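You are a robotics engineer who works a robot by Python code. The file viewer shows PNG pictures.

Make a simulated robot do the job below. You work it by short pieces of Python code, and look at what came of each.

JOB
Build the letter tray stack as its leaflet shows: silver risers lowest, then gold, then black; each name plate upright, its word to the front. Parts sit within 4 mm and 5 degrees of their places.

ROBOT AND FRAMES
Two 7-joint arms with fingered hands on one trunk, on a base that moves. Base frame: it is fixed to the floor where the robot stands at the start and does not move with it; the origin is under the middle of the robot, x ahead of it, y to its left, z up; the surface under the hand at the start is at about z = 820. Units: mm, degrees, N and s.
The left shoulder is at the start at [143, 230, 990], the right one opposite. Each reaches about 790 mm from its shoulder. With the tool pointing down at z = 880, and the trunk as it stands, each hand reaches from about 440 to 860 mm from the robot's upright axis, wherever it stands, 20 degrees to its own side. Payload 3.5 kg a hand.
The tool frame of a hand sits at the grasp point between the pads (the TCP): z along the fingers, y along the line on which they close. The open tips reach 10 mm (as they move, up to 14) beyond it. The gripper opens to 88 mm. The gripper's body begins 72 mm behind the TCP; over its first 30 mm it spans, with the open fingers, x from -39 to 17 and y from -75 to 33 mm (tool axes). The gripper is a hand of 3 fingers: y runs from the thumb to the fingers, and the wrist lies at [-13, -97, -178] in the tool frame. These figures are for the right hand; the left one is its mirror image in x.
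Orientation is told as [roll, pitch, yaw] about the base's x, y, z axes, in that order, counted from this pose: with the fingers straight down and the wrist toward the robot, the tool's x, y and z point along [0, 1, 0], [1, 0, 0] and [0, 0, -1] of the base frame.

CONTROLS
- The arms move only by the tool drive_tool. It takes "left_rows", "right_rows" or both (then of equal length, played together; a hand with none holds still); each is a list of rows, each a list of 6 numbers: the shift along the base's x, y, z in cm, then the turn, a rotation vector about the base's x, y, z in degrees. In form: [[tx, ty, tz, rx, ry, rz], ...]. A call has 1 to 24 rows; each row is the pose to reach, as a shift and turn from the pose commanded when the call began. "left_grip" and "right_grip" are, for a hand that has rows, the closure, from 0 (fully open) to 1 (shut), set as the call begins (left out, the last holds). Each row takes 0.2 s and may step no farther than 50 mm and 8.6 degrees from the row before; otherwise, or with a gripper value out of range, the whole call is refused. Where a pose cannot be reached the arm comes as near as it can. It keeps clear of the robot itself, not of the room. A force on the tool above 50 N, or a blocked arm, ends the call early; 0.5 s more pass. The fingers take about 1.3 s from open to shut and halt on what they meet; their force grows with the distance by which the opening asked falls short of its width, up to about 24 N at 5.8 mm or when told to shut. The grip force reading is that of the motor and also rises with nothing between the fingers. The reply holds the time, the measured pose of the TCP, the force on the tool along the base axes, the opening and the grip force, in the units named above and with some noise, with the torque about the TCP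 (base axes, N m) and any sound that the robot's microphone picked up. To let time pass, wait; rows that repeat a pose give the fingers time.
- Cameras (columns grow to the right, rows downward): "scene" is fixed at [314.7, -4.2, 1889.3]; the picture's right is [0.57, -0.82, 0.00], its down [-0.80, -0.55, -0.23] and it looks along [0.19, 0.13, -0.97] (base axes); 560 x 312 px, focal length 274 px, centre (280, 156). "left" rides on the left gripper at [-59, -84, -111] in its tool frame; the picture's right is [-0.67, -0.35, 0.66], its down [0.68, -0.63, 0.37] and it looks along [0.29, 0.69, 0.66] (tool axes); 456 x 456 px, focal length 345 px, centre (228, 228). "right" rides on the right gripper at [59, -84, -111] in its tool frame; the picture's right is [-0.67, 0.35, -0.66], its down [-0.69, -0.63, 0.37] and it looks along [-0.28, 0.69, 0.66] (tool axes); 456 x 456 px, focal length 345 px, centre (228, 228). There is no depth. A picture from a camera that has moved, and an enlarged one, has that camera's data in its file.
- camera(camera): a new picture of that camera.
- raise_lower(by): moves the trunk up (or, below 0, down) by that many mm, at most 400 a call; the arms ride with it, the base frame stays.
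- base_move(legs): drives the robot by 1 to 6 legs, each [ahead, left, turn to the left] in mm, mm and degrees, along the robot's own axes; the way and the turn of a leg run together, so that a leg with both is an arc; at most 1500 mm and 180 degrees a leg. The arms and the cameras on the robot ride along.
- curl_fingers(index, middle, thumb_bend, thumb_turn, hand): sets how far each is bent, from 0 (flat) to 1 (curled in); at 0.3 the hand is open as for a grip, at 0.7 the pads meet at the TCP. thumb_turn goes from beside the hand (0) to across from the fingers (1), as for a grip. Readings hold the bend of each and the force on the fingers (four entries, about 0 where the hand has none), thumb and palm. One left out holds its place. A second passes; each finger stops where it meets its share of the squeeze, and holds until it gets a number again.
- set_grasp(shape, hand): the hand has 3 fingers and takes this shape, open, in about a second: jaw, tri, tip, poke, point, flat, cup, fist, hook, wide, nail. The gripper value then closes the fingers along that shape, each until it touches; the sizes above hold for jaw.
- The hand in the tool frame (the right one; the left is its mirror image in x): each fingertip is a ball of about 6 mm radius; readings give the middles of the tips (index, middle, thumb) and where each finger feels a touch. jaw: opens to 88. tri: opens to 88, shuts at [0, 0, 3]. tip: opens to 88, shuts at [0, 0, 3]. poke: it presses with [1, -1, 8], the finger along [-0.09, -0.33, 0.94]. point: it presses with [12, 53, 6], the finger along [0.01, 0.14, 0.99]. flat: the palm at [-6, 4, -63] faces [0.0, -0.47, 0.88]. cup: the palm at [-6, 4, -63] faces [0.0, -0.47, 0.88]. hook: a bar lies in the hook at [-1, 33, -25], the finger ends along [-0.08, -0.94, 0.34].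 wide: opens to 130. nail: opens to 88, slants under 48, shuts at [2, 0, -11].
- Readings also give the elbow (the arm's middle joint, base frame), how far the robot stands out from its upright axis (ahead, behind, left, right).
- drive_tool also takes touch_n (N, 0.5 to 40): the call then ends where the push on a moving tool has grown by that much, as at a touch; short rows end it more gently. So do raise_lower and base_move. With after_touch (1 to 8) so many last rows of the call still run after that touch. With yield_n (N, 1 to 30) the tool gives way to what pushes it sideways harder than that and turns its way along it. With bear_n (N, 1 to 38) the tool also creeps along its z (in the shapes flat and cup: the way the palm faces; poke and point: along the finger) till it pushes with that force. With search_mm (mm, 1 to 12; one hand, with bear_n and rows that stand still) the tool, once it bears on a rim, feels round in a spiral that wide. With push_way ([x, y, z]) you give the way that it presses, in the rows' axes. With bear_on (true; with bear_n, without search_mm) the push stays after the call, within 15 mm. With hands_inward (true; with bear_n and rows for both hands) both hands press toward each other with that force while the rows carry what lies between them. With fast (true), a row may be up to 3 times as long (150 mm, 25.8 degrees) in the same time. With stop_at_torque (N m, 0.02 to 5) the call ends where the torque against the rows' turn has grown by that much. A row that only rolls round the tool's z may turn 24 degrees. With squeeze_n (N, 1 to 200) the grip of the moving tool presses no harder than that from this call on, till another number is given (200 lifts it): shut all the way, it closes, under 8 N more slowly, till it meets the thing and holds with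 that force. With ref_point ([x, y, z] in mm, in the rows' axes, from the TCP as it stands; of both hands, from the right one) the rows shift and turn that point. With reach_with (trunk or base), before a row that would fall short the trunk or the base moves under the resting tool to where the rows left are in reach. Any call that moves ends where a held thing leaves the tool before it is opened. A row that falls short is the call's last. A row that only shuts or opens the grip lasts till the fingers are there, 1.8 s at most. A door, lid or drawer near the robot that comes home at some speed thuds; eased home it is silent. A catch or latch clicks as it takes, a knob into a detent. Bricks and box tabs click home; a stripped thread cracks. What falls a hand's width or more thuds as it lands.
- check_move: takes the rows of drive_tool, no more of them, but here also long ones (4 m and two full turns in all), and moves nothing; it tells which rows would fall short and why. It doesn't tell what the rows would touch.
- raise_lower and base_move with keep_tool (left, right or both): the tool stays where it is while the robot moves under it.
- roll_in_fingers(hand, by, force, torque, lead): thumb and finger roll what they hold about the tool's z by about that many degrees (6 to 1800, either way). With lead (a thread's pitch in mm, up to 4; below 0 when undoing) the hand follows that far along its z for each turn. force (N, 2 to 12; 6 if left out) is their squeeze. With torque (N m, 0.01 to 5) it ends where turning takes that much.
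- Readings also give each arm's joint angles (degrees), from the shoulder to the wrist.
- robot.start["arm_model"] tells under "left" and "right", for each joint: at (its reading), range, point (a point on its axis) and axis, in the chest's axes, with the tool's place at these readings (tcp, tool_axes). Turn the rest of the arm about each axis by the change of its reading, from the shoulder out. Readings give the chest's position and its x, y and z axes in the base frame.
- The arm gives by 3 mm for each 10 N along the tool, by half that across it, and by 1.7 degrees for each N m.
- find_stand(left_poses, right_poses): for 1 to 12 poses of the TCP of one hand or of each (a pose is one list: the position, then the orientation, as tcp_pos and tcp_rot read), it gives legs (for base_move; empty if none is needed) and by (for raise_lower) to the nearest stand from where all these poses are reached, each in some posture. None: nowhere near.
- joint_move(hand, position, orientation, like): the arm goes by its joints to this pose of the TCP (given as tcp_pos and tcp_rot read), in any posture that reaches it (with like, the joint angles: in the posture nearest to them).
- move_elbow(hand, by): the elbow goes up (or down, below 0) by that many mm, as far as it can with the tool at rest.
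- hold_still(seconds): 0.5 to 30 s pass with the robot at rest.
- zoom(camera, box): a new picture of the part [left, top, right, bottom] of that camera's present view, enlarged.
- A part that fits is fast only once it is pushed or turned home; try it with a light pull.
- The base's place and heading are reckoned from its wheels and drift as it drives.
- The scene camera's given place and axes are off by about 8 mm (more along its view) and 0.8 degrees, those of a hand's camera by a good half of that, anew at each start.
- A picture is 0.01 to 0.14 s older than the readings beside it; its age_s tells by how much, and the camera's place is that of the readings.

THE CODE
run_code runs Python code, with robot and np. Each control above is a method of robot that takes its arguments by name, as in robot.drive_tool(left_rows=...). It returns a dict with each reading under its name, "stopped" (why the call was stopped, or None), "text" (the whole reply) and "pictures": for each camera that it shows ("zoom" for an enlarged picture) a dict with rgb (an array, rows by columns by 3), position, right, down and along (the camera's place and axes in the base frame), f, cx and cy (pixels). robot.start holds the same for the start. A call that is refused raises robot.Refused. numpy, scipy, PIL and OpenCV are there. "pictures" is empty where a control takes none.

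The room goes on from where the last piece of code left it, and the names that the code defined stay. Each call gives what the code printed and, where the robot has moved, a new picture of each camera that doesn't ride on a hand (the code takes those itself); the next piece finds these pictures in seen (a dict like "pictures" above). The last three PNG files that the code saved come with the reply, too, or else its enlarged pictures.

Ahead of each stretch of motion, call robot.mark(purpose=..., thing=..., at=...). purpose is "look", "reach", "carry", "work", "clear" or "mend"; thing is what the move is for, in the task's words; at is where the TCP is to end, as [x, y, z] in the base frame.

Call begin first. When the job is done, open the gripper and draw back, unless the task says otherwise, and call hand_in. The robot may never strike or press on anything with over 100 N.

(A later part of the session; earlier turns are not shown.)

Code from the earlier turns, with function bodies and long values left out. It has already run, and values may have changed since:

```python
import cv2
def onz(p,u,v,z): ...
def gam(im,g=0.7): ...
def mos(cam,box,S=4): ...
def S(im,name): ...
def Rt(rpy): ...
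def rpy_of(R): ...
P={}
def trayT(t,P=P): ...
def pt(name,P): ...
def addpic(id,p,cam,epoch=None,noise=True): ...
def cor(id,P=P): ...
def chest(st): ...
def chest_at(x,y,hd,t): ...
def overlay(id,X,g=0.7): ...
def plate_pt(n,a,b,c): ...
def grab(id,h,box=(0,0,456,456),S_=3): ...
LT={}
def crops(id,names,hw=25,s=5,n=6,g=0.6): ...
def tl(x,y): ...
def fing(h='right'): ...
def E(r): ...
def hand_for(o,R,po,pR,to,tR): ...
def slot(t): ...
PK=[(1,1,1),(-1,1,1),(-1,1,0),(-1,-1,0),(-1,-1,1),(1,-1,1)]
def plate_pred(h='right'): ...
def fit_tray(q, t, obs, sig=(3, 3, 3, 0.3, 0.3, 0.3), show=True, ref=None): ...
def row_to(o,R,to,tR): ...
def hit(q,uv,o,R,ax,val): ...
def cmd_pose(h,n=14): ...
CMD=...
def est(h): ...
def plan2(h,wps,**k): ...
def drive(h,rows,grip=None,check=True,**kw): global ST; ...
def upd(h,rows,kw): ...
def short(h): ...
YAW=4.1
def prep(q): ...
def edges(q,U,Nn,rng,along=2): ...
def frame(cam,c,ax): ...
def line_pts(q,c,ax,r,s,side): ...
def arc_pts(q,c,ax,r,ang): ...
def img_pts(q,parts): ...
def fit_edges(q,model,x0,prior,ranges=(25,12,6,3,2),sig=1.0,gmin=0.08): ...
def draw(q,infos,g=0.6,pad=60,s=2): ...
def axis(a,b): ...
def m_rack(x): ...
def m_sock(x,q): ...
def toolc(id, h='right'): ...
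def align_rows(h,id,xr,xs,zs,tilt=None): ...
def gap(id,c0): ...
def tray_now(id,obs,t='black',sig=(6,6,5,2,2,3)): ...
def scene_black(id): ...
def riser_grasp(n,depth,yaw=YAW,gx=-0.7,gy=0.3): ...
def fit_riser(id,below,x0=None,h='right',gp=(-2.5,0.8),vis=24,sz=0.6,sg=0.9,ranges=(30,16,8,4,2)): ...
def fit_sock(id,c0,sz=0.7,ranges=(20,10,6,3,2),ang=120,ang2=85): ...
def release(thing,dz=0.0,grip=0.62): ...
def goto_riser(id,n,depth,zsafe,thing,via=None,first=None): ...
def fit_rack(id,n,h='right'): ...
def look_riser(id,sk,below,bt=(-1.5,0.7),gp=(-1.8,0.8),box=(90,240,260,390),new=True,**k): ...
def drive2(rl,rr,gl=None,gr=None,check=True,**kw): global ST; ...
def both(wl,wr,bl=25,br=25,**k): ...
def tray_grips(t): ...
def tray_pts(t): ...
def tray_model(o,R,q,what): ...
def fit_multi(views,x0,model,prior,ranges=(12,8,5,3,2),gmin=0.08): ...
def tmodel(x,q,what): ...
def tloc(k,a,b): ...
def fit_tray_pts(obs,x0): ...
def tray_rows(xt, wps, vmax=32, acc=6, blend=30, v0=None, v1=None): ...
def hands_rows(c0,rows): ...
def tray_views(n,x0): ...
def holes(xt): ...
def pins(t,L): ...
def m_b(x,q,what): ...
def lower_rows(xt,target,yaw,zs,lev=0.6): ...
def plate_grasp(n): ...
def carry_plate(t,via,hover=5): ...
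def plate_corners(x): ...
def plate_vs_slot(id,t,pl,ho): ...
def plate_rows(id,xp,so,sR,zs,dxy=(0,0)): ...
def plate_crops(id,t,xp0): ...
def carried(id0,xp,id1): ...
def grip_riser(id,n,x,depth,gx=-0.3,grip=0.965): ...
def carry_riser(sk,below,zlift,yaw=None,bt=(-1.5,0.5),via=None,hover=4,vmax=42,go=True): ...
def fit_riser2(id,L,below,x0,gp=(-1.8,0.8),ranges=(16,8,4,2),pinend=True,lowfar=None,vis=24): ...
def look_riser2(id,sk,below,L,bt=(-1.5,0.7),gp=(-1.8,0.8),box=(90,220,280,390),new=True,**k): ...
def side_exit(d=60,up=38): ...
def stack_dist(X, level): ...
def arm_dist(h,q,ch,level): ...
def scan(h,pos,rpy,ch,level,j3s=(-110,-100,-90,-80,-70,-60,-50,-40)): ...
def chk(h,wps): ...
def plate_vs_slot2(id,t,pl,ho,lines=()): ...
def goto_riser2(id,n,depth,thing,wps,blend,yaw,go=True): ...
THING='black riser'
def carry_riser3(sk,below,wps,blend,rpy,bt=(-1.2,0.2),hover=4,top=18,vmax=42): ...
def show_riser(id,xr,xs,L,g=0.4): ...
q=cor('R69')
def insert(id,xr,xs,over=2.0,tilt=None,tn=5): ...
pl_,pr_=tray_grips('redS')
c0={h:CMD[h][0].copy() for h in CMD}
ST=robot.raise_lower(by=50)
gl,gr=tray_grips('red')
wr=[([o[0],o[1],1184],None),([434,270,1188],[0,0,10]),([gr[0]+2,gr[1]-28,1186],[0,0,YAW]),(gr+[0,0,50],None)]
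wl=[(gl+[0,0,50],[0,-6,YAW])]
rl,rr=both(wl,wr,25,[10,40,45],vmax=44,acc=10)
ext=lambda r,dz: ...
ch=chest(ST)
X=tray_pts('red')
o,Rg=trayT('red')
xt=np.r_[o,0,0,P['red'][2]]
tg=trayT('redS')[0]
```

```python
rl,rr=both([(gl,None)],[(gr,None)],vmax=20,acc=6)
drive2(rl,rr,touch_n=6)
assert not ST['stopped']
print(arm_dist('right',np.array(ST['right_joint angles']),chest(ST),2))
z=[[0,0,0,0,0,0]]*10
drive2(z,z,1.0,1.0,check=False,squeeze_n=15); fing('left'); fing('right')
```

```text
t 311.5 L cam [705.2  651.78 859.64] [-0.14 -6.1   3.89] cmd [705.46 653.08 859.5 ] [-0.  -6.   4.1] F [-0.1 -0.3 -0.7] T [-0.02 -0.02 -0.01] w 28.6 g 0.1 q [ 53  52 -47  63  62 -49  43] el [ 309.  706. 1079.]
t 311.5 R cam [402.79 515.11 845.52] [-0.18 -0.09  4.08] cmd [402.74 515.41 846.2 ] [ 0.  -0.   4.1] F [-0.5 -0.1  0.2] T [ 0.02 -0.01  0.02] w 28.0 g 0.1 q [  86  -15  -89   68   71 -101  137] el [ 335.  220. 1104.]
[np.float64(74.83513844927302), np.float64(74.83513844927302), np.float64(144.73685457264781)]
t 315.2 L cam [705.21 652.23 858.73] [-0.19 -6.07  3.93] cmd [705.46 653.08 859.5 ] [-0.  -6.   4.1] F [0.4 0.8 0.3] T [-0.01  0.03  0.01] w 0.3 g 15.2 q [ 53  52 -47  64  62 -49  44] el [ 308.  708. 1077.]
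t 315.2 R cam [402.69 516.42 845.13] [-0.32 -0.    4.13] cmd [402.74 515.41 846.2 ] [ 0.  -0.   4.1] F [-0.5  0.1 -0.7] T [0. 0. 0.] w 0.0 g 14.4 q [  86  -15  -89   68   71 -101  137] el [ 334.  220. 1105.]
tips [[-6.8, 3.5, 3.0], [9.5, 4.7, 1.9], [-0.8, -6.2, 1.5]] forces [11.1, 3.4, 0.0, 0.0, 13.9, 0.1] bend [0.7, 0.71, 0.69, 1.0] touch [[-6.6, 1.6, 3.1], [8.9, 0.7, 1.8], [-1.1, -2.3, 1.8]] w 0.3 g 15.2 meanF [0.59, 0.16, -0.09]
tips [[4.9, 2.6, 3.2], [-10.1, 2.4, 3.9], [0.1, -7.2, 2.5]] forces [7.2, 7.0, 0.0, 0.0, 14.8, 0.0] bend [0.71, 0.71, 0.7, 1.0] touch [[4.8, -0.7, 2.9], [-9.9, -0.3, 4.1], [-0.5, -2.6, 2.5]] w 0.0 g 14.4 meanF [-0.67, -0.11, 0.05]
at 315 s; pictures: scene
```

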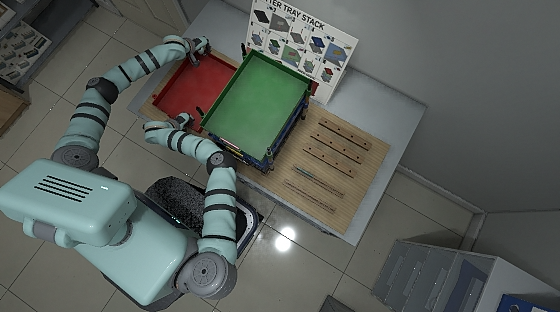

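```python
ch=chest(ST)
for dz,dx,dy in[(50,0,0),(100,0,0),(150,10,-6),(200,22,-14)]:
    print(dz); scan('right',gr+[dx,dy,dz],[0,0,YAW],ch,2,j3s=(-95,-88,-80,-72,-64))
dx,dy=26,-16
rl,rr=tray_rows(xt,[([o[0],o[1],o[2]+115],None),([o[0]+dx,o[1]+dy*0.85,1050],None),([o[0]+dx,o[1]+dy,1183],None),([tg[0],tg[1],1179],[0,0,P['black'][2]]),([tg[0],tg[1],1170],None)],vmax=38,acc=7,blend=[30,30,32,8],v0=4)
print(len(rl)); print(np.round(np.array(rr)[:,:3]*10+o))
print(robot.check_move(left_rows=rl,right_rows=rr)['text'])
```

```text
50
   [104 -12 -95  73  86 -93 140] m 10 el [ 347.  233. 1184.] dist [102.  84. 143.]
   [  96  -12  -88   73   80 -102  139] m 11 el [ 350.  222. 1149.] dist [ 76.  72. 143.]
   [  86  -13  -80   73   73 -111  136] m 10 el [ 344.  213. 1107.] dist [ 68.  68. 143.]
   [  75  -15  -72   73   64 -119  132] m 7 el [ 328.  209. 1067.] dist [ 84.  84. 143.]
   [  65  -19  -64   73   52 -123  124] m 4 el [ 301.  212. 1031.] dist [111.  97. 143.]
100
   [116  -9 -95  77  95 -90 140] m 14 el [ 344.  236. 1240.] dist [152. 111. 143.]
   [ 107   -9  -88   77   90 -100  140] m 14 el [ 355.  224. 1205.] dist [116. 103. 143.]
   [  97  -10  -80   77   85 -111  140] m 13 el [ 357.  215. 1162.] dist [ 80.  79. 143.]
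   [  87  -12  -72   77   78 -121  138] m 10 el [ 349.  211. 1118.] dist [ 65.  65. 143.]
   [  77  -16  -64   77   68 -130  133] m 7 el [ 329.  213. 1075.] dist [ 83.  83. 143.]
150
   [124  -4 -95  80 103 -86 136] m 18 el [ 338.  228. 1289.] dist [200. 126. 133.]
   [116  -4 -88  80  98 -97 138] m 19 el [ 354.  217. 1257.] dist [164. 115. 133.]
   [ 107   -5  -80   80   94 -108  139] m 18 el [ 364.  209. 1217.] dist [123. 105. 133.]
   [  98   -7  -72   79   89 -120  139] m 15 el [ 365.  206. 1174.] dist [ 85.  85. 133.]
   [  88  -11  -64   79   83 -131  138] m 12 el [ 355.  208. 1130.] dist [ 63.  63. 133.]
200
   [131   1 -95  81 110 -84 131] m 23 el [ 330.  215. 1330.] dist [230. 147. 123.]
   [124   1 -88  81 105 -94 133] m 24 el [ 348.  206. 1302.] dist [197. 139. 123.]
   [ 115    0  -80   80  101 -105  136] m 23 el [ 363.  200. 1266.] dist [159. 128. 123.]
   [ 107   -2  -72   80   97 -117  138] m 21 el [ 370.  197. 1227.] dist [127. 116. 123.]
   [  99   -5  -64   80   93 -128  139] m 17 el [ 369.  200. 1186.] dist [ 94.  94. 123.]
23
[[ 555.  584.  832.]
 [ 555.  584.  843.]
 [ 555.  584.  860.]
 [ 555.  584.  884.]
 [ 555.  584.  915.]
 [ 558.  583.  952.]
 [ 566.  579.  988.]
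 [ 575.  574. 1024.]
 [ 580.  571. 1060.]
 [ 581.  570. 1097.]
 [ 581.  569. 1134.]
 [ 581.  564. 1170.]
 [ 580.  532. 1183.]
 [ 579.  495. 1182.]
 [ 578.  458. 1182.]
 [ 577.  421. 1181.]
 [ 576.  384. 1181.]
 [ 575.  347. 1180.]
 [ 574.  315. 1180.]
 [ 574.  291. 1179.]
 [ 573.  273. 1179.]
 [ 573.  265. 1174.]
 [ 573.  265. 1170.]]
every row is in reach
left fingertips at the last pose, as now bent (base frame): [[728.0, 328.0, 1199.0], [728.0, 344.0, 1200.0], [717.0, 333.0, 1199.0]]
right fingertips at the last pose, as now bent (base frame): [[423.0, 201.0, 1185.0], [425.0, 186.0, 1184.0], [414.0, 195.0, 1186.0]]
at 315 s; pictures: scene
```

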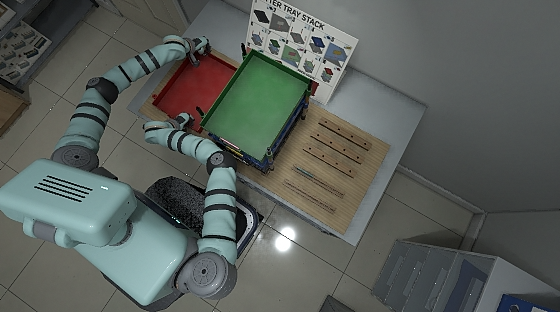

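```python
robot.mark(purpose='carry',thing='red tray',at=tray_grips('redS')[1].tolist())
drive2(rl,rr); fing('left'); fing('right')
x0=np.r_[tg[0]-1.5,tg[1],1170,1.4,0.6,4.0]
def tray_views(n,x0,box=[170,25,330,185]):
    Z=mos('scene',box,6); addpic('Z'+n,Z,'scene'); grab('R'+n,'right',(300,0,400,400),4); grab('L'+n,'left',(100,0,456,456),3)
    X=[x0[:3]+E(x0[3:6])@tloc(k,a,b) for k in 'sc' for a in(1,-1) for b in(1,-1)]
    S(overlay('Z'+n,X),'o1.png'); S(overlay('R'+n,X),'r.png'); S(overlay('L'+n,X),'l.png')
tray_views('74',x0)
```

```text
t 321.0 L cam [ 721.96  335.34 1201.92] [-0.13 -6.08  3.99] cmd [ 723.04  334.47 1201.5 ] [-0.   -6.    4.25] F [ 1.   0.3 -2.7] T [ 0.03 -0.03 -0.04] w 0.3 g 14.8 q [ 103   27  -53   52   83 -100   78] el [ 399.  514. 1264.]
t 321.0 R cam [ 421.4   197.08 1186.57] [ 0.11 -0.13  4.27] cmd [ 420.68  196.02 1188.2 ] [ 0.   -0.    4.25] F [-0.2 -0.7 -1.3] T [ 0.   -0.03  0.02] w 0.0 g 15.1 q [ 103   58  -52  131  129 -128  135] el [ 350. -101. 1307.]
tips [[-3.3, 4.5, 3.4], [10.2, 5.1, 2.1], [0.2, -6.5, 1.9]] forces [9.8, 4.0, 0.1, 0.0, 12.9, 0.1] bend [0.7, 0.71, 0.69, 1.0] touch [[-4.7, 0.8, 2.8], [9.9, 0.8, 1.8], [0.1, -2.8, 2.8]] w 0.3 g 14.8 meanF None
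tips [[5.8, 2.8, 3.4], [-7.5, 3.9, 3.9], [1.2, -7.1, 1.7]] forces [7.5, 6.8, 0.0, 0.0, 15.2, 0.0] bend [0.71, 0.71, 0.7, 1.0] touch [[5.5, 0.3, 2.7], [-7.9, -0.1, 4.1], [0.8, -3.2, 2.2]] w 0.0 g 15.1 meanF None
R74 tcp from cam [ 421.4   197.08 1186.57] [ 0.11 -0.13  4.27]
L74 tcp from cam [ 721.96  335.34 1201.92] [-0.13 -6.08  3.99]
at 321 s; pictures: scene, o1.png, r.png, l.png
```

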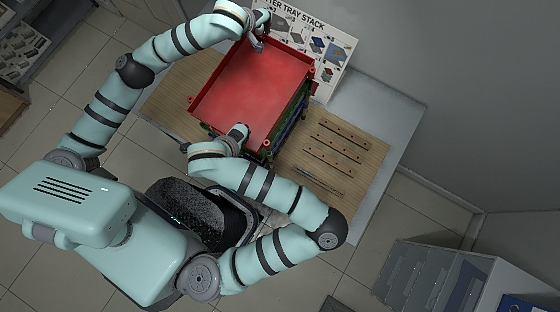

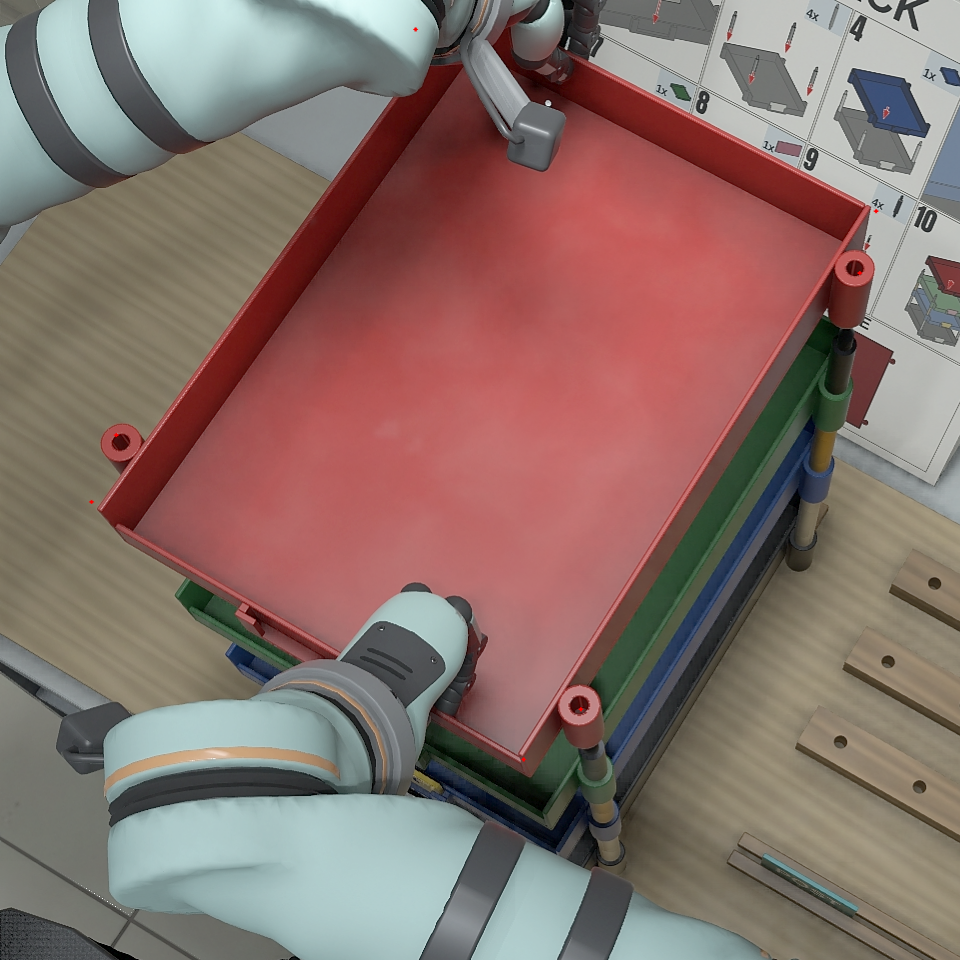

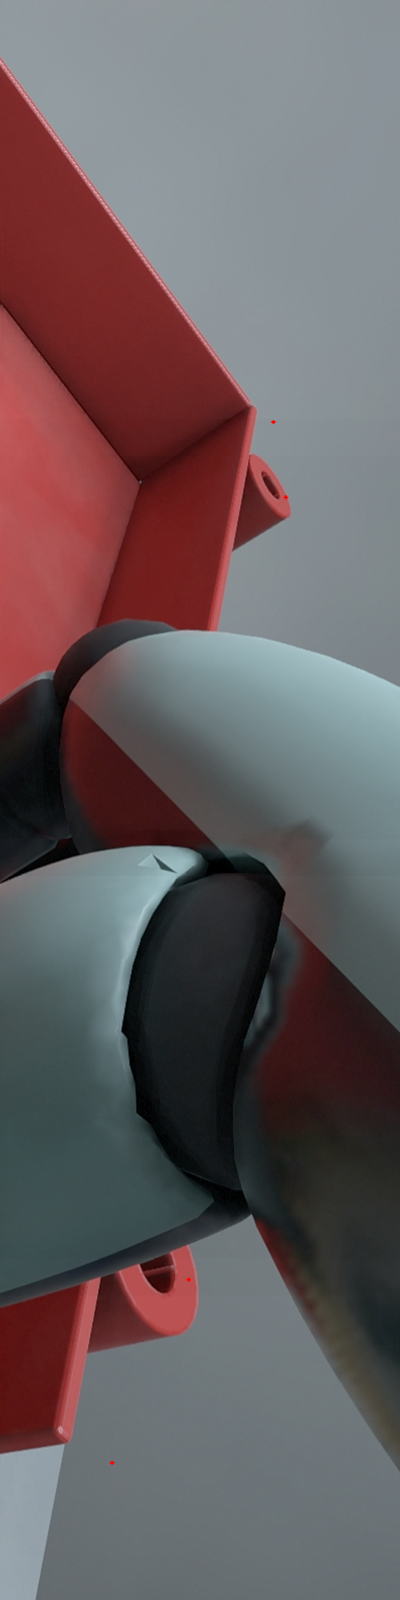

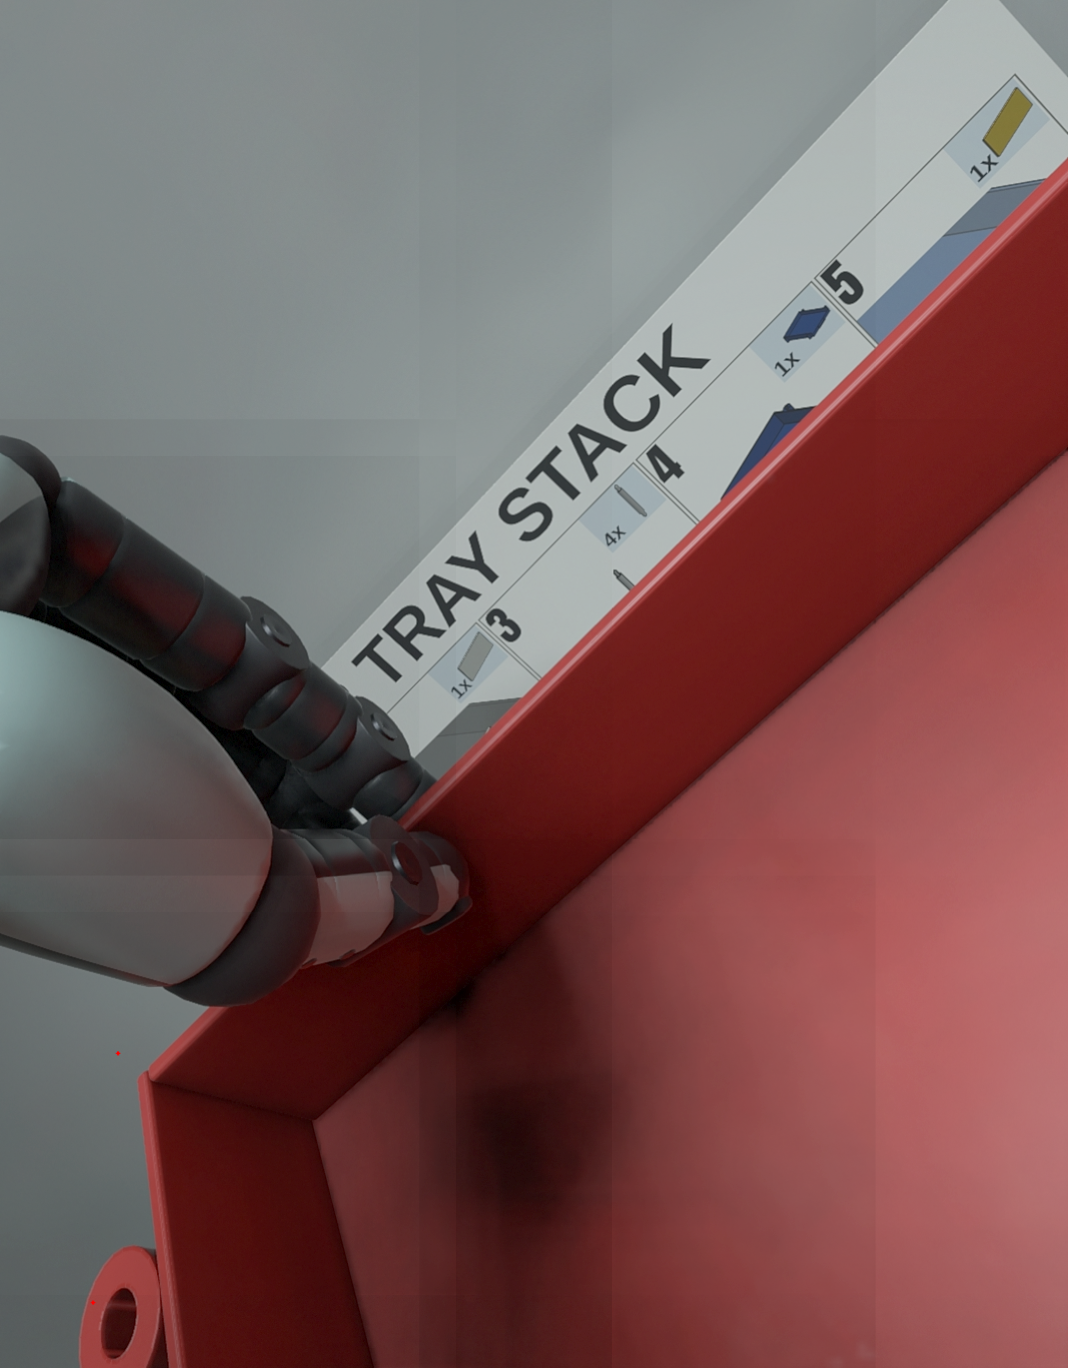

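```python
a=crops('Z74',[(855,268),(579,705),(121,441),(845,340),(593,755),(596,775)],hw=25,s=5,n=6); LZ=dict(LT)
b=crops('R74',[(270,485),(252,408),(157,1266),(63,1434)],hw=62,s=2,n=6); LR=dict(LT)
c=crops('L74',[(119,1305),(144,1073)],hw=62,s=2,n=6); LL=dict(LT)
S(a,'a.png'); S(b,'b.png'); S(c,'c.png')
```

```text
at 321 s; pictures: a.png, b.png, c.png
```

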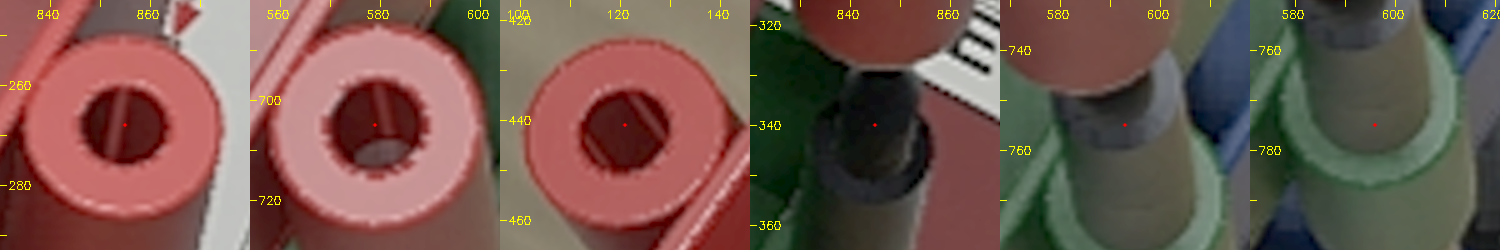

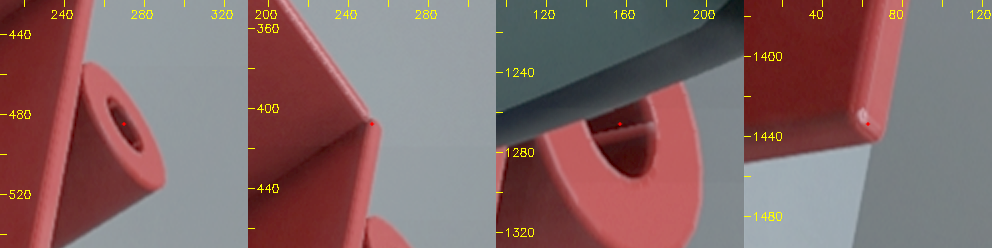

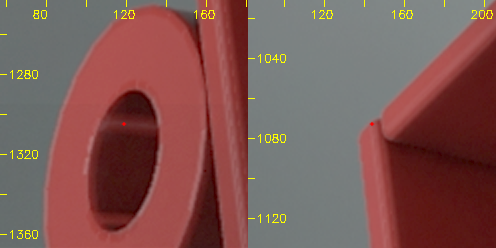

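```python
obs=[]
LT.update(LZ); obs+=[('Z74',tloc('s',1,-1),tl(124,125.5),0.6),('Z74',tloc('s',-1,-1),tl(377,126),0.6),('Z74',tloc('s',-1,1),tl(626,131),0.6)]
q=cor('Z74'); print('BR riser top',onz(q,tl(871,147),1131.7),pins('greenS',44)[1]); print('FR green socket',onz(q,tl(1368,92),1087.7),pins('greenS',44)[3])
LT.update(LR); obs+=[('R74',tloc('s',1,-1),tl(124,125),1.5),('R74',tloc('s',-1,-1),tl(618,120),2.5),('R74',tloc('c',1,-1),tl(375,124),4),('R74',tloc('c',-1,-1),tl(872,132),6)]
LT.update(LL); obs+=[('L74',tloc('s',1,1),tl(124,161),2),('L74',tloc('c',1,1),tl(366,128),6)]
xt=fit_tray_pts(obs,x0)
print(holes(xt)-pins('greenS',44))
```

```text
Traceback (most recent call last):
  File "code165", line 3, in <module>
    q=cor('Z74'); print('BR riser top',onz(q,tl(871,147),1131.7),pins('greenS',44)[1]); print('FR green socket',onz(q,tl(1368,92),1087.7),pins('greenS',44)[3])
                                       ~~~^^^^^^^^^^^^^^^^^^^^^^
TypeError: onz() missing 1 required positional argument: 'z'
at 321 s; pictures: none, as the robot has not moved
```

```python
obs=[]
LT.update(LZ); obs+=[('Z74',tloc('s',1,-1),tl(124,125.5),0.6),('Z74',tloc('s',-1,-1),tl(377,126),0.6),('Z74',tloc('s',-1,1),tl(626,131),0.6)]
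q=cor('Z74'); print('BR riser top',onz(q,*tl(871,147),1131.7),pins('greenS',44)[1]); print('FR green socket',onz(q,*tl(1368,92),1087.7),pins('greenS',44)[3])
LT.update(LR); obs+=[('R74',tloc('s',1,-1),tl(124,125),1.5),('R74',tloc('s',-1,-1),tl(618,120),2.5),('R74',tloc('c',1,-1),tl(375,124),4),('R74',tloc('c',-1,-1),tl(872,132),6)]
LT.update(LL); obs+=[('L74',tloc('s',1,1),tl(124,161),2),('L74',tloc('c',1,1),tl(366,128),6)]
xt=fit_tray_pts(obs,x0)
print(holes(xt)-pins('greenS',44))
X=[pt(('sock','greenS',a,-1),P)+[0,0,z] for a in(1,-1) for z in(0,44)]
im=overlay('Z74',X,0.5); S(np.hstack([cv2.resize(im[280:450,780:900],None,fx=5,fy=5,interpolation=cv2.INTER_CUBIC),cv2.resize(im[670:840,535:655],None,fx=5,fy=5,interpolation=cv2.INTER_CUBIC)]),'a.png')
```

```text
BR riser top [ 706.76  150.36 1131.7 ] [ 706.5   150.81 1147.64]
FR green socket [ 458.05  132.78 1087.7 ] [ 457.46  132.18 1147.64]
tray [ 572.66  267.48 1163.72   -0.14    0.15    4.39] sd [0.24 0.28 0.5  0.19 0.1  0.06] cam shifts [-0.34  0.76  1.   -0.29  0.35  0.06] res [-0.3 -0.4  0.9  0.3 -1.2 -0.1  0.4  0.3 -0.9 -0.7  1.2  0.8  0.9  0.5  0.7 -0.3 -0.6  0.7 -0.4  0.9  1.3 -0.4  0.4  0.1]
[[-0.3   2.2  15.45]
 [ 0.18  2.24 16.06]
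 [-0.27  1.72 16.1 ]
 [ 0.21  1.76 16.71]]
at 321 s; pictures: a.png
```

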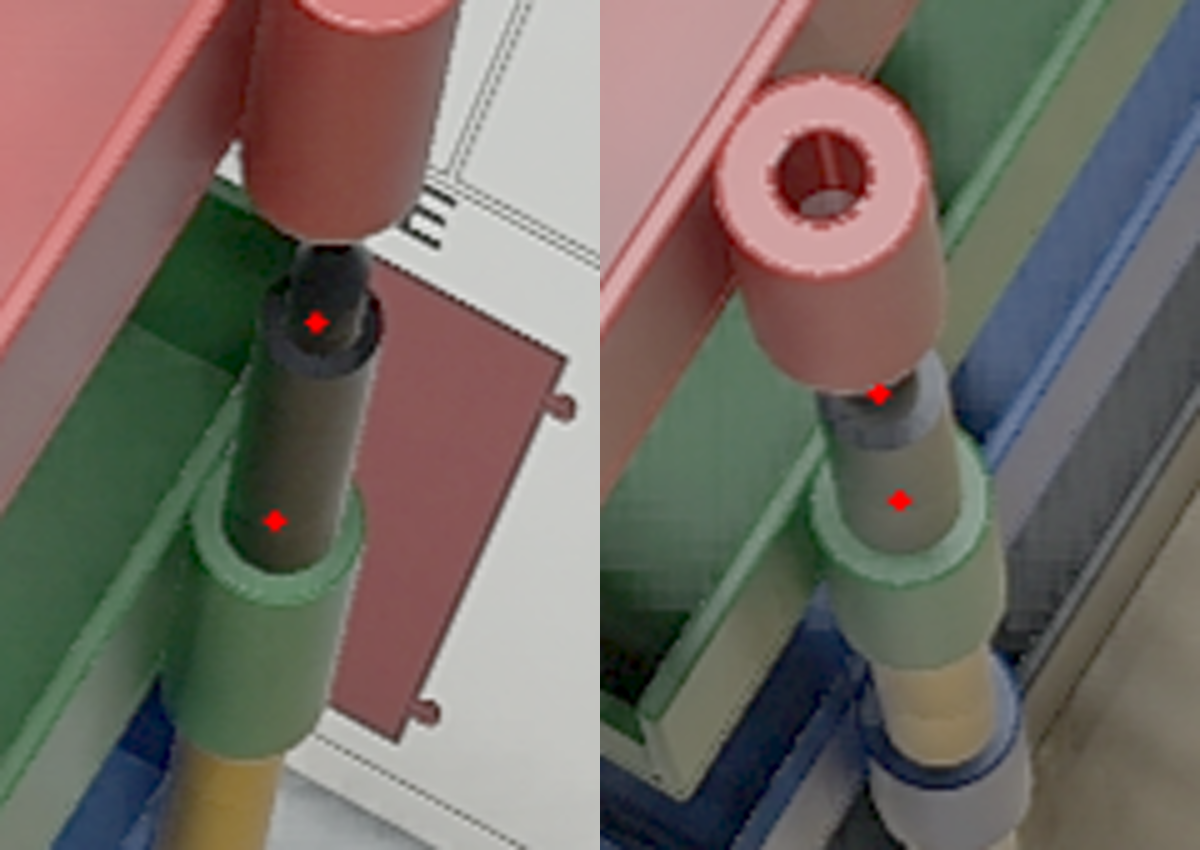

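```python
tg2=tg+[0.4,0.0,0]
rl,rr=lower_rows(xt,tg2,P['black'][2]-0.05,[(0.5,30),(1,26),(1,22),(1,18),(1,15),(1,12),(1,9),(1,6),(1,3),(1,0),(1,-2.5)])
zl,zr=CMD['left'][0][2],CMD['right'][0][2]
drive2(rl,rr,touch_n=5); fing('left'); fing('right'); print(CMD['left'][0][2]-zl,CMD['right'][0][2]-zr,rl[-1],rr[-1])
tray_views('75',np.r_[tg,0,0,P['black'][2]])
```

```text
t 323.9 L cam [ 722.54  331.72 1170.9 ] [-0.18 -6.22  3.95] cmd [ 723.58  332.   1170.57] [ 0.09 -6.09  4.08] F [ 1.8  0.9 -1. ] T [ 0.   -0.01 -0.01] w 1.1 g 14.9 q [ 99  27 -54  56  80 -98  80] el [ 399.  518. 1250.]
  STOP: stopped in row 11 (left hand): the force on the tool changed by as much as was asked; the commanded pose now lies on the row's line, as far along as the tool got
t 323.9 R cam [ 421.39  194.07 1155.1 ] [-0.04 -0.11  4.39] cmd [ 421.08  194.31 1156.72] [ 0.08 -0.09  4.08] F [-2.  -0.5  0.6] T [-0.06 -0.02  0.05] w 0.0 g 15.1 q [  99   58  -54  134  124 -126  136] el [ 355. -106. 1286.]
  STOP: stopped in row 11 (left hand): the force on the tool changed by as much as was asked; the commanded pose now lies on the row's line, as far along as the tool got
tips [[-3.3, 4.5, 3.4], [8.8, 4.5, 2.6], [0.2, -6.5, 1.9]] forces [10.5, 4.2, 0.0, 0.0, 12.9, 0.1] bend [0.7, 0.71, 0.69, 1.0] touch [[-3.8, 0.8, 3.1], [8.7, 0.8, 1.6], [-0.2, -2.3, 2.3]] w 1.1 g 14.9 meanF None
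tips [[5.8, 2.8, 3.4], [-7.8, 3.2, 4.1], [2.6, -6.7, 3.0]] forces [7.0, 7.1, 0.1, 0.1, 15.8, 0.0] bend [0.71, 0.7, 0.7, 1.0] touch [[6.0, -0.4, 3.0], [-7.3, 0.4, 3.9], [2.0, -3.4, 3.2]] w 0.0 g 15.1 meanF None
-30.92680061155329 -31.480867214259206 [0.058, -0.247, -3.42, 0.091, -0.082, -0.161] [0.021, -0.159, -3.485, 0.091, -0.082, -0.161]
R75 tcp from cam [ 421.39  194.07 1155.1 ] [-0.04 -0.11  4.39]
L75 tcp from cam [ 722.54  331.72 1170.9 ] [-0.18 -6.22  3.95]
at 324 s; pictures: scene, o1.png, r.png, l.png
```

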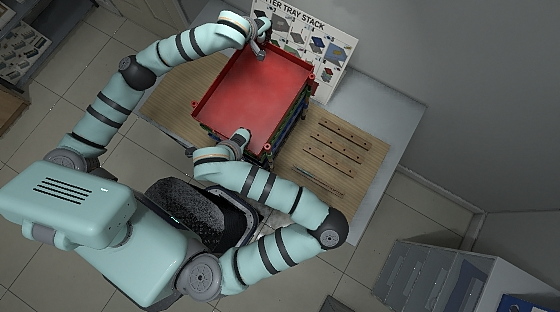

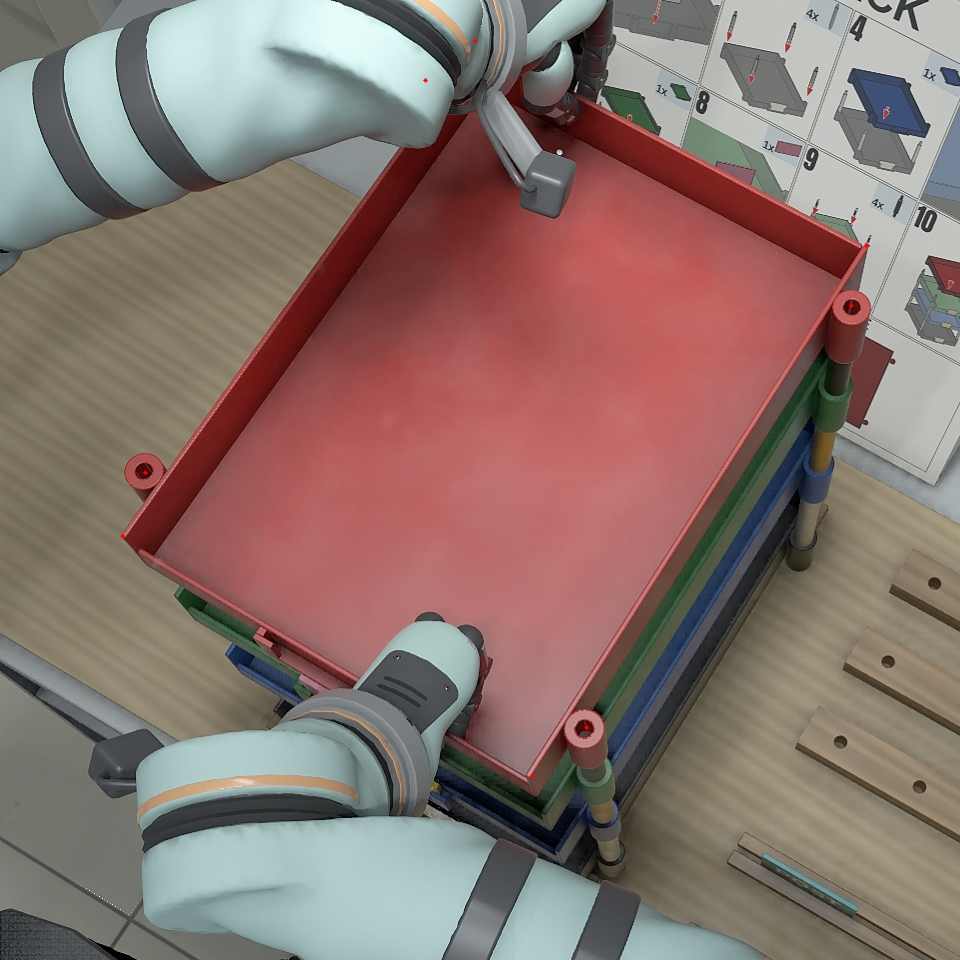

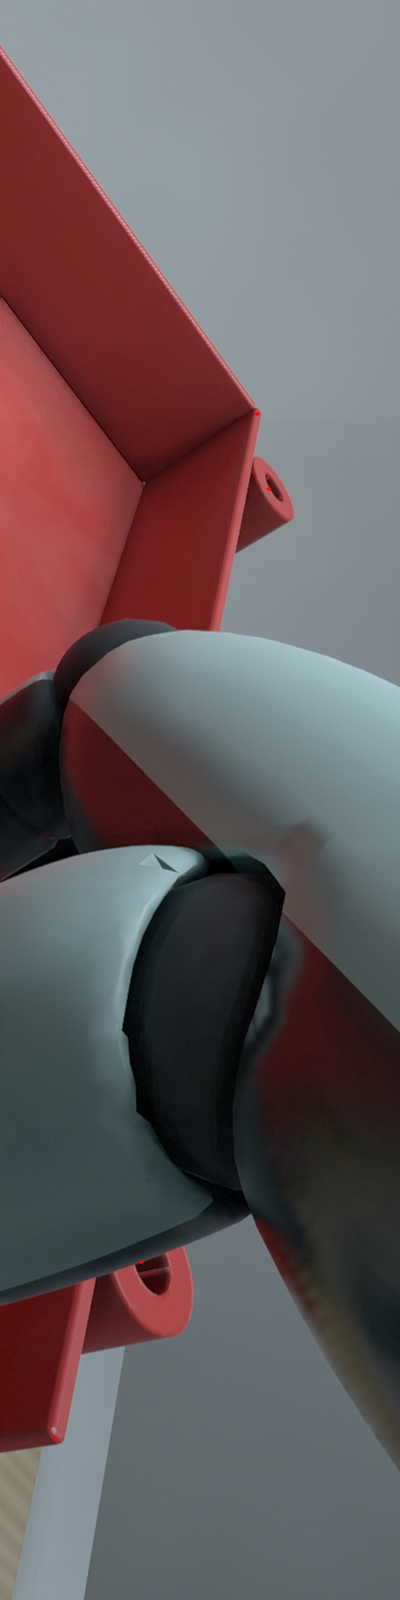

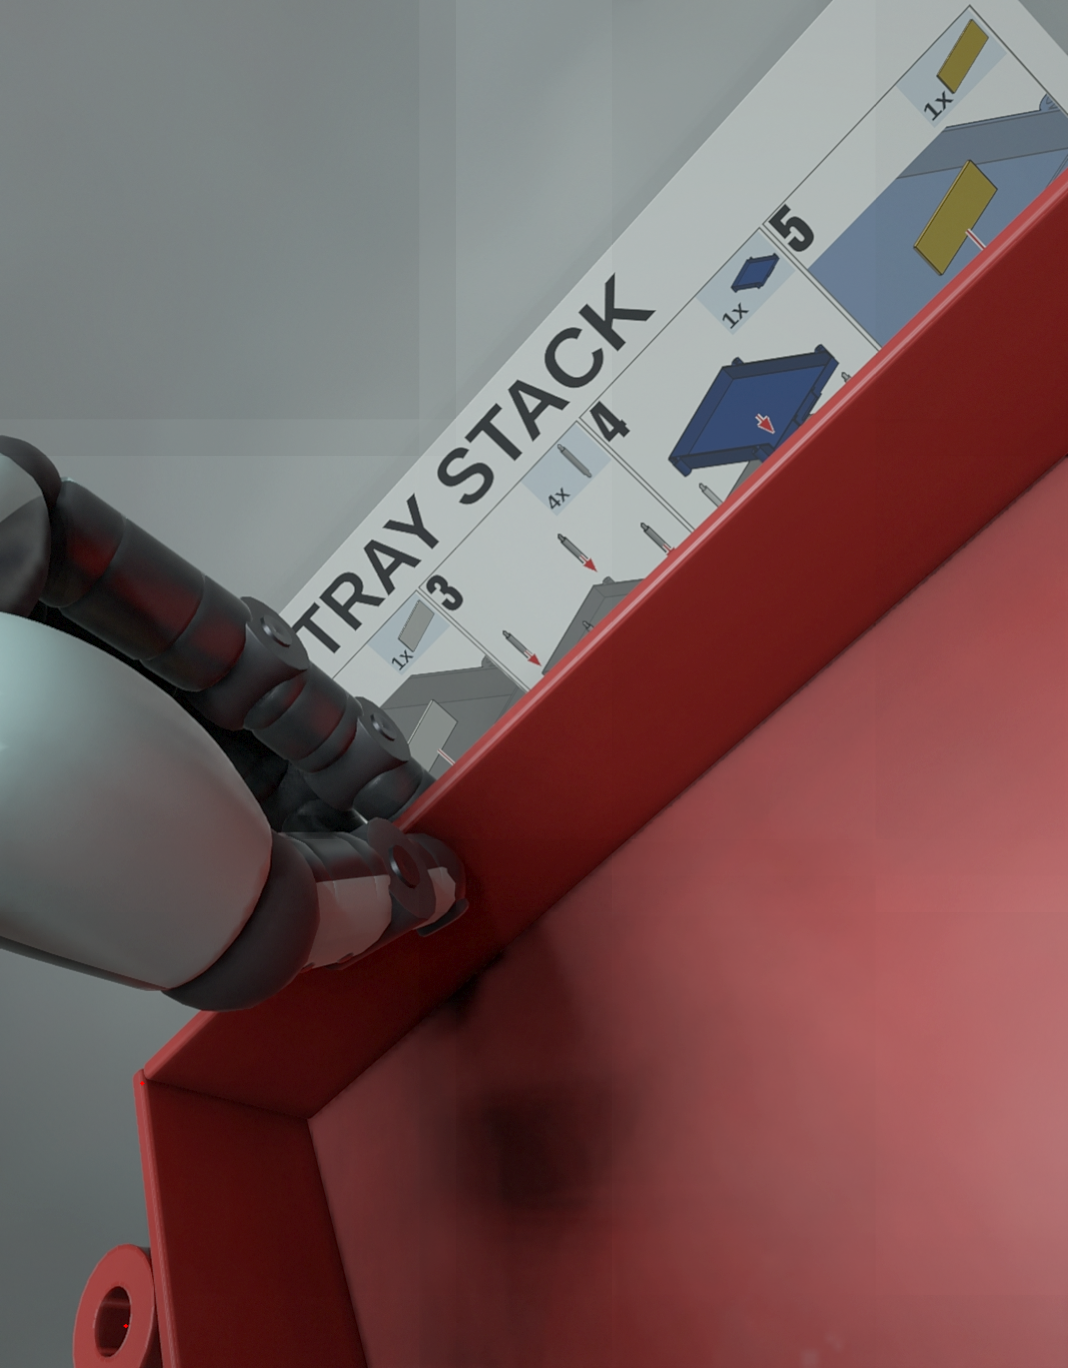

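```python
robot.mark(purpose='work',thing='red tray',at=(est('right')[0]-[0,0,3]).tolist())
r=[[0,0,-0.15,0,0,0],[0,0,-0.3,0,0,0],[0,0,-0.3,0,0,0]]
drive2(r,r,check=False); fing('left'); fing('right')
assert ST['left_contact_force'][2]>1.5 and ST['right_contact_force'][2]>1.5
robot.mark(purpose='clear',thing='red tray',at=(est('right')[0]+[0,0,50]).tolist())
r=[[0,0,0.2,0,0,0],[0,0,0.35,0,0,0],[0,0,0.4,0,0,0]]
drive2(r,r,0.68,0.68,check=False); fing('left'); fing('right')
ol,orr=est('left')[0],est('right')[0]; g=plate_grasp('teal'); print(g,P['teal'])
THING='teal POST name plate'
wl=[(ol+[-2,0,40],None),([650,540,1208],[0,-3,YAW]),([540,620,1080],[0,0,10])]
wr=[(orr+[0,0,50],None),([505,25,1205],[0,0,YAW]),([g[0]+1,g[1]-4,940],None),(g+[0,0,3],None)]
rl,rr=both(wl,wr,[14,50],[16,50,35],vmax=42,acc=9)
print(len(rl)); print(np.round(np.array(rl)[:,:3]*10+ol)); print(np.round(np.array(rr)[:,:3]*10+orr))
robot.mark(purpose='reach',thing=THING,at=g.tolist())
drive2(rl,rr)
grab('R76','right',(60,170,300,410),4)
S(overlay('R76',[pt(plate_pt('teal',*k),P) for k in PK]),'a.png')
```

```text
t 324.8 L cam [ 721.38  331.95 1170.75] [-0.14 -6.28  3.93] cmd [ 723.58  332.   1167.57] [ 0.09 -6.09  4.08] F [ 2.4 -0.9  5.6] T [ 0.01 -0.02  0.03] w 1.2 g 15.1 q [ 99  27 -54  56  80 -98  80] el [ 401.  521. 1247.]
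t 324.8 R cam [ 420.07  193.72 1155.42] [ 0.17 -0.27  4.28] cmd [ 421.08  194.31 1153.72] [ 0.08 -0.09  4.08] F [-0.7 -1.2  4.9] T [-0.01  0.    0.01] w 0.0 g 15.0 q [  99   58  -54  135  123 -126  136] el [ 357. -105. 1285.]
tips [[-3.3, 4.5, 3.4], [8.8, 4.5, 2.6], [0.4, -6.2, 0.6]] forces [11.4, 4.7, 0.0, 0.0, 13.8, 0.1] bend [0.7, 0.71, 0.69, 1.0] touch [[-4.4, 1.7, 2.3], [9.1, 1.3, 2.0], [0.0, -1.8, 1.6]] w 1.2 g 15.1 meanF None
tips [[5.8, 2.8, 3.4], [-7.8, 3.2, 4.1], [2.1, -7.6, 2.4]] forces [7.5, 7.9, 0.0, 0.0, 16.1, 0.1] bend [0.71, 0.7, 0.7, 1.0] touch [[5.6, 0.1, 2.8], [-7.3, 0.0, 3.5], [2.6, -3.2, 2.2]] w 0.0 g 15.0 meanF None
t 325.8 L cam [ 721.72  332.14 1172.9 ] [-0.06 -6.15  4.02] cmd [ 723.58  332.   1171.57] [ 0.09 -6.09  4.08] F [ 0.9  1.4 -0.3] T [ 0.04 -0.01  0.  ] w 19.0 g 0.0 q [ 99  27 -54  56  80 -98  80] el [ 404.  521. 1245.]
t 325.8 R cam [ 420.71  195.41 1156.01] [ 0.11 -0.08  4.17] cmd [ 421.08  194.31 1157.72] [ 0.08 -0.09  4.08] F [0.4 0.7 0.3] T [-0.02  0.    0.01] w 14.9 g 0.1 q [  99   58  -54  134  124 -126  136] el [ 354. -105. 1288.]
tips [[-4.3, 14.8, 3.0], [8.9, 14.5, 2.3], [-0.4, -14.7, 2.4]] forces [0.0, 0.1, 0.0, 0.1, 0.0, 0.0] bend [0.62, 0.62, 0.61, 1.0] touch None w 19.0 g 0.0 meanF None
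tips [[6.5, 12.9, 3.3], [-7.4, 13.0, 3.7], [1.4, -15.9, 1.9]] forces [0.0, 0.0, 0.0, 0.1, 0.0, 0.0] bend [0.64, 0.63, 0.61, 1.0] touch None w 14.9 g 0.1 meanF None
[516.59  16.11 856.8 ] [516.09  16.07   4.18]
18
[[ 724.  333. 1178.]
 [ 723.  333. 1191.]
 [ 721.  336. 1208.]
 [ 713.  359. 1211.]
 [ 704.  386. 1210.]
 [ 693.  418. 1210.]
 [ 682.  449. 1209.]
 [ 671.  480. 1209.]
 [ 659.  511. 1207.]
 [ 643.  538. 1197.]
 [ 625.  558. 1178.]
 [ 605.  573. 1156.]
 [ 586.  587. 1134.]
 [ 570.  598. 1115.]
 [ 558.  607. 1100.]
 [ 548.  614. 1090.]
 [ 543.  618. 1083.]
 [ 540.  620. 1080.]]
[[ 422.  194. 1166.]
 [ 422.  194. 1183.]
 [ 425.  187. 1206.]
 [ 441.  156. 1207.]
 [ 458.  120. 1206.]
 [ 476.   84. 1206.]
 [ 494.   48. 1201.]
 [ 506.   25. 1173.]
 [ 508.   21. 1133.]
 [ 510.   20. 1092.]
 [ 512.   18. 1052.]
 [ 514.   16. 1012.]
 [ 516.   14.  972.]
 [ 517.   13.  932.]
 [ 517.   14.  901.]
 [ 517.   15.  879.]
 [ 517.   16.  865.]
 [ 517.   16.  860.]]
t 330.6 L cam [ 538.98  619.26 1081.27] [-0.32 -0.07 10.01] cmd [ 539.2  619.5 1080.5] [-0.  0. 10.] F [-0.3 -0.9  1.9] T [ 0.01 -0.02 -0.01] w 26.1 g 0.0 q [ 57  86 -37 116  95 -92  84] el [ 217.  797. 1214.]
t 330.6 R cam [515.65  16.44 858.66] [ 0.01 -0.25  4.17] cmd [515.79  16.11 860.5 ] [ 0.  -0.   4.1] F [-1.4  0.2 -0.8] T [ 0.   -0.02 -0.04] w 27.7 g 0.1 q [ 22  54 -28 117  55 -83  67] el [ 196. -186. 1014.]
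R76 tcp from cam [515.65  16.44 858.66] [ 0.01 -0.25  4.17]
at 331 s; pictures: scene, a.png
```

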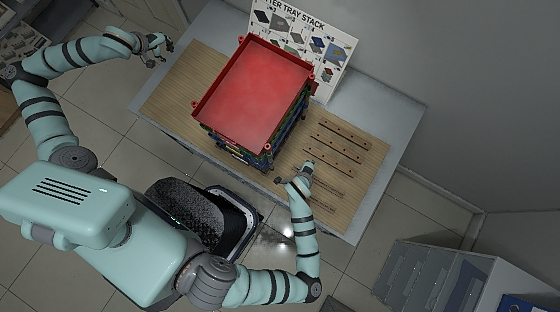

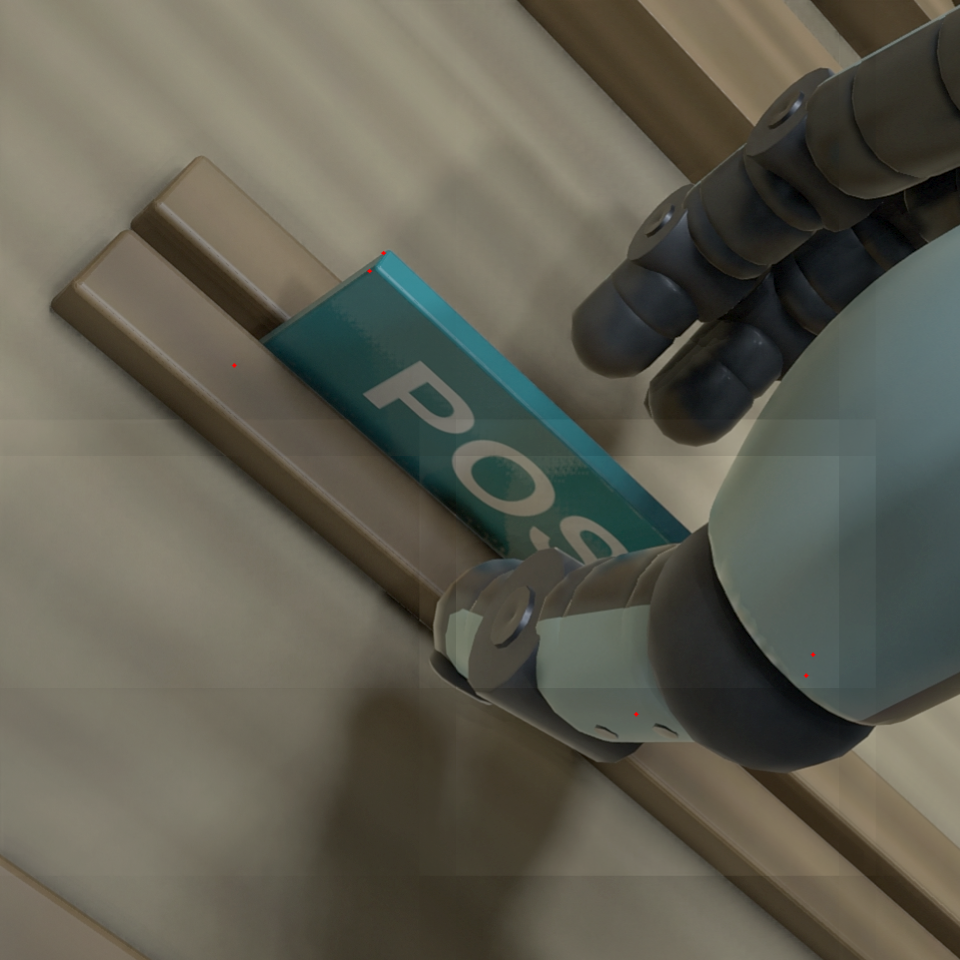

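```python
drive('right',[[0.04,0,-0.12,0,0,0]]+[[0.06,0,-0.2,0,0,0]]*9,grip=1.0,squeeze_n=9,check=False); fing()
assert ST['right_finger forces'][4]>4
o=est('right')[0]; s_=slot('redS'); Rn=Rt([0,-6.5,P['black'][2]]); hov=s_+[0,0,4.5]-Rn@[-1.0,-3.0,29.6]; print(s_,hov)
robot.mark(purpose='carry',thing=THING,at=(hov-[0,0,22.5]).tolist())
rows=plan2('right',[(o+[0,0,50],None),([498,35,1230],[0,-3,YAW]),(hov+[0,0,32],Rn),(hov,None)],vmax=40,acc=8,blend=[20,45,20],v0=5)
print(np.round(np.array(rows)[:,:3]*10+o))
drive('right',rows); fing()
grab('R77','right',(60,170,300,410),6); S(cv2.resize(gam(cor('R77')['rgb'],0.7),None,fx=2/3,fy=2/3,interpolation=cv2.INTER_AREA),'a.png')
```

```text
t 332.7 R cam [515.96  16.02 856.85] [ 0.14 -0.06  4.15] cmd [516.39  16.11 858.5 ] [ 0.  -0.   4.1] F [ 0.4 -0.8  0.4] T [-0.01  0.01 -0.03] w 0.0 g 9.0 q [ 22  54 -28 116  55 -82  67] el [ 200. -187. 1012.]
tips [[4.4, 3.3, 4.3], [-9.6, 4.6, 2.5], [0.5, -6.8, 3.5]] forces [9.4, 1.4, 0.0, 0.0, 10.4, 0.0] bend [0.67, 0.7, 0.7, 1.0] touch [[5.3, 0.4, 3.9], [-9.8, 0.6, 3.2], [-0.2, -3.0, 2.6]] w 0.0 g 9.0 meanF [0.28, 0.02, 0.35]
[ 413.99  253.62 1153.33] [ 413.55  254.59 1187.58]
[[ 517.   16.  863.]
 [ 517.   16.  875.]
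 [ 517.   16.  895.]
 [ 516.   17.  923.]
 [ 514.   19.  958.]
 [ 512.   21.  996.]
 [ 510.   23. 1034.]
 [ 507.   26. 1072.]
 [ 505.   28. 1109.]
 [ 503.   30. 1147.]
 [ 501.   32. 1185.]
 [ 494.   46. 1219.]
 [ 481.   80. 1228.]
 [ 467.  115. 1226.]
 [ 454.  151. 1225.]
 [ 440.  186. 1223.]
 [ 427.  219. 1221.]
 [ 418.  244. 1219.]
 [ 414.  255. 1204.]
 [ 414.  255. 1192.]
 [ 414.  255. 1188.]]
t 338.0 R cam [ 412.17  253.99 1187.81] [ 0.08 -6.22  4.41] cmd [ 412.75  254.59 1188.28] [ 0.   -6.5   4.28] F [-0.4  0.6 -0.3] T [ 0.   -0.02  0.03] w 0.0 g 8.6 q [ 111   48  -60  130  123 -127  145] el [ 365.  -45. 1329.]
tips [[5.5, 2.1, 3.6], [-9.9, 6.6, 2.6], [0.5, -6.8, 3.5]] forces [8.3, 2.4, 0.1, 0.0, 10.6, 0.0] bend [0.68, 0.7, 0.7, 1.0] touch [[4.4, -0.7, 3.0], [-8.7, 2.3, 2.4], [0.2, -3.1, 3.4]] w 0.0 g 8.6 meanF None
R77 tcp from cam [ 412.17  253.99 1187.81] [ 0.08 -6.22  4.41]
at 338 s; pictures: scene, a.png
```

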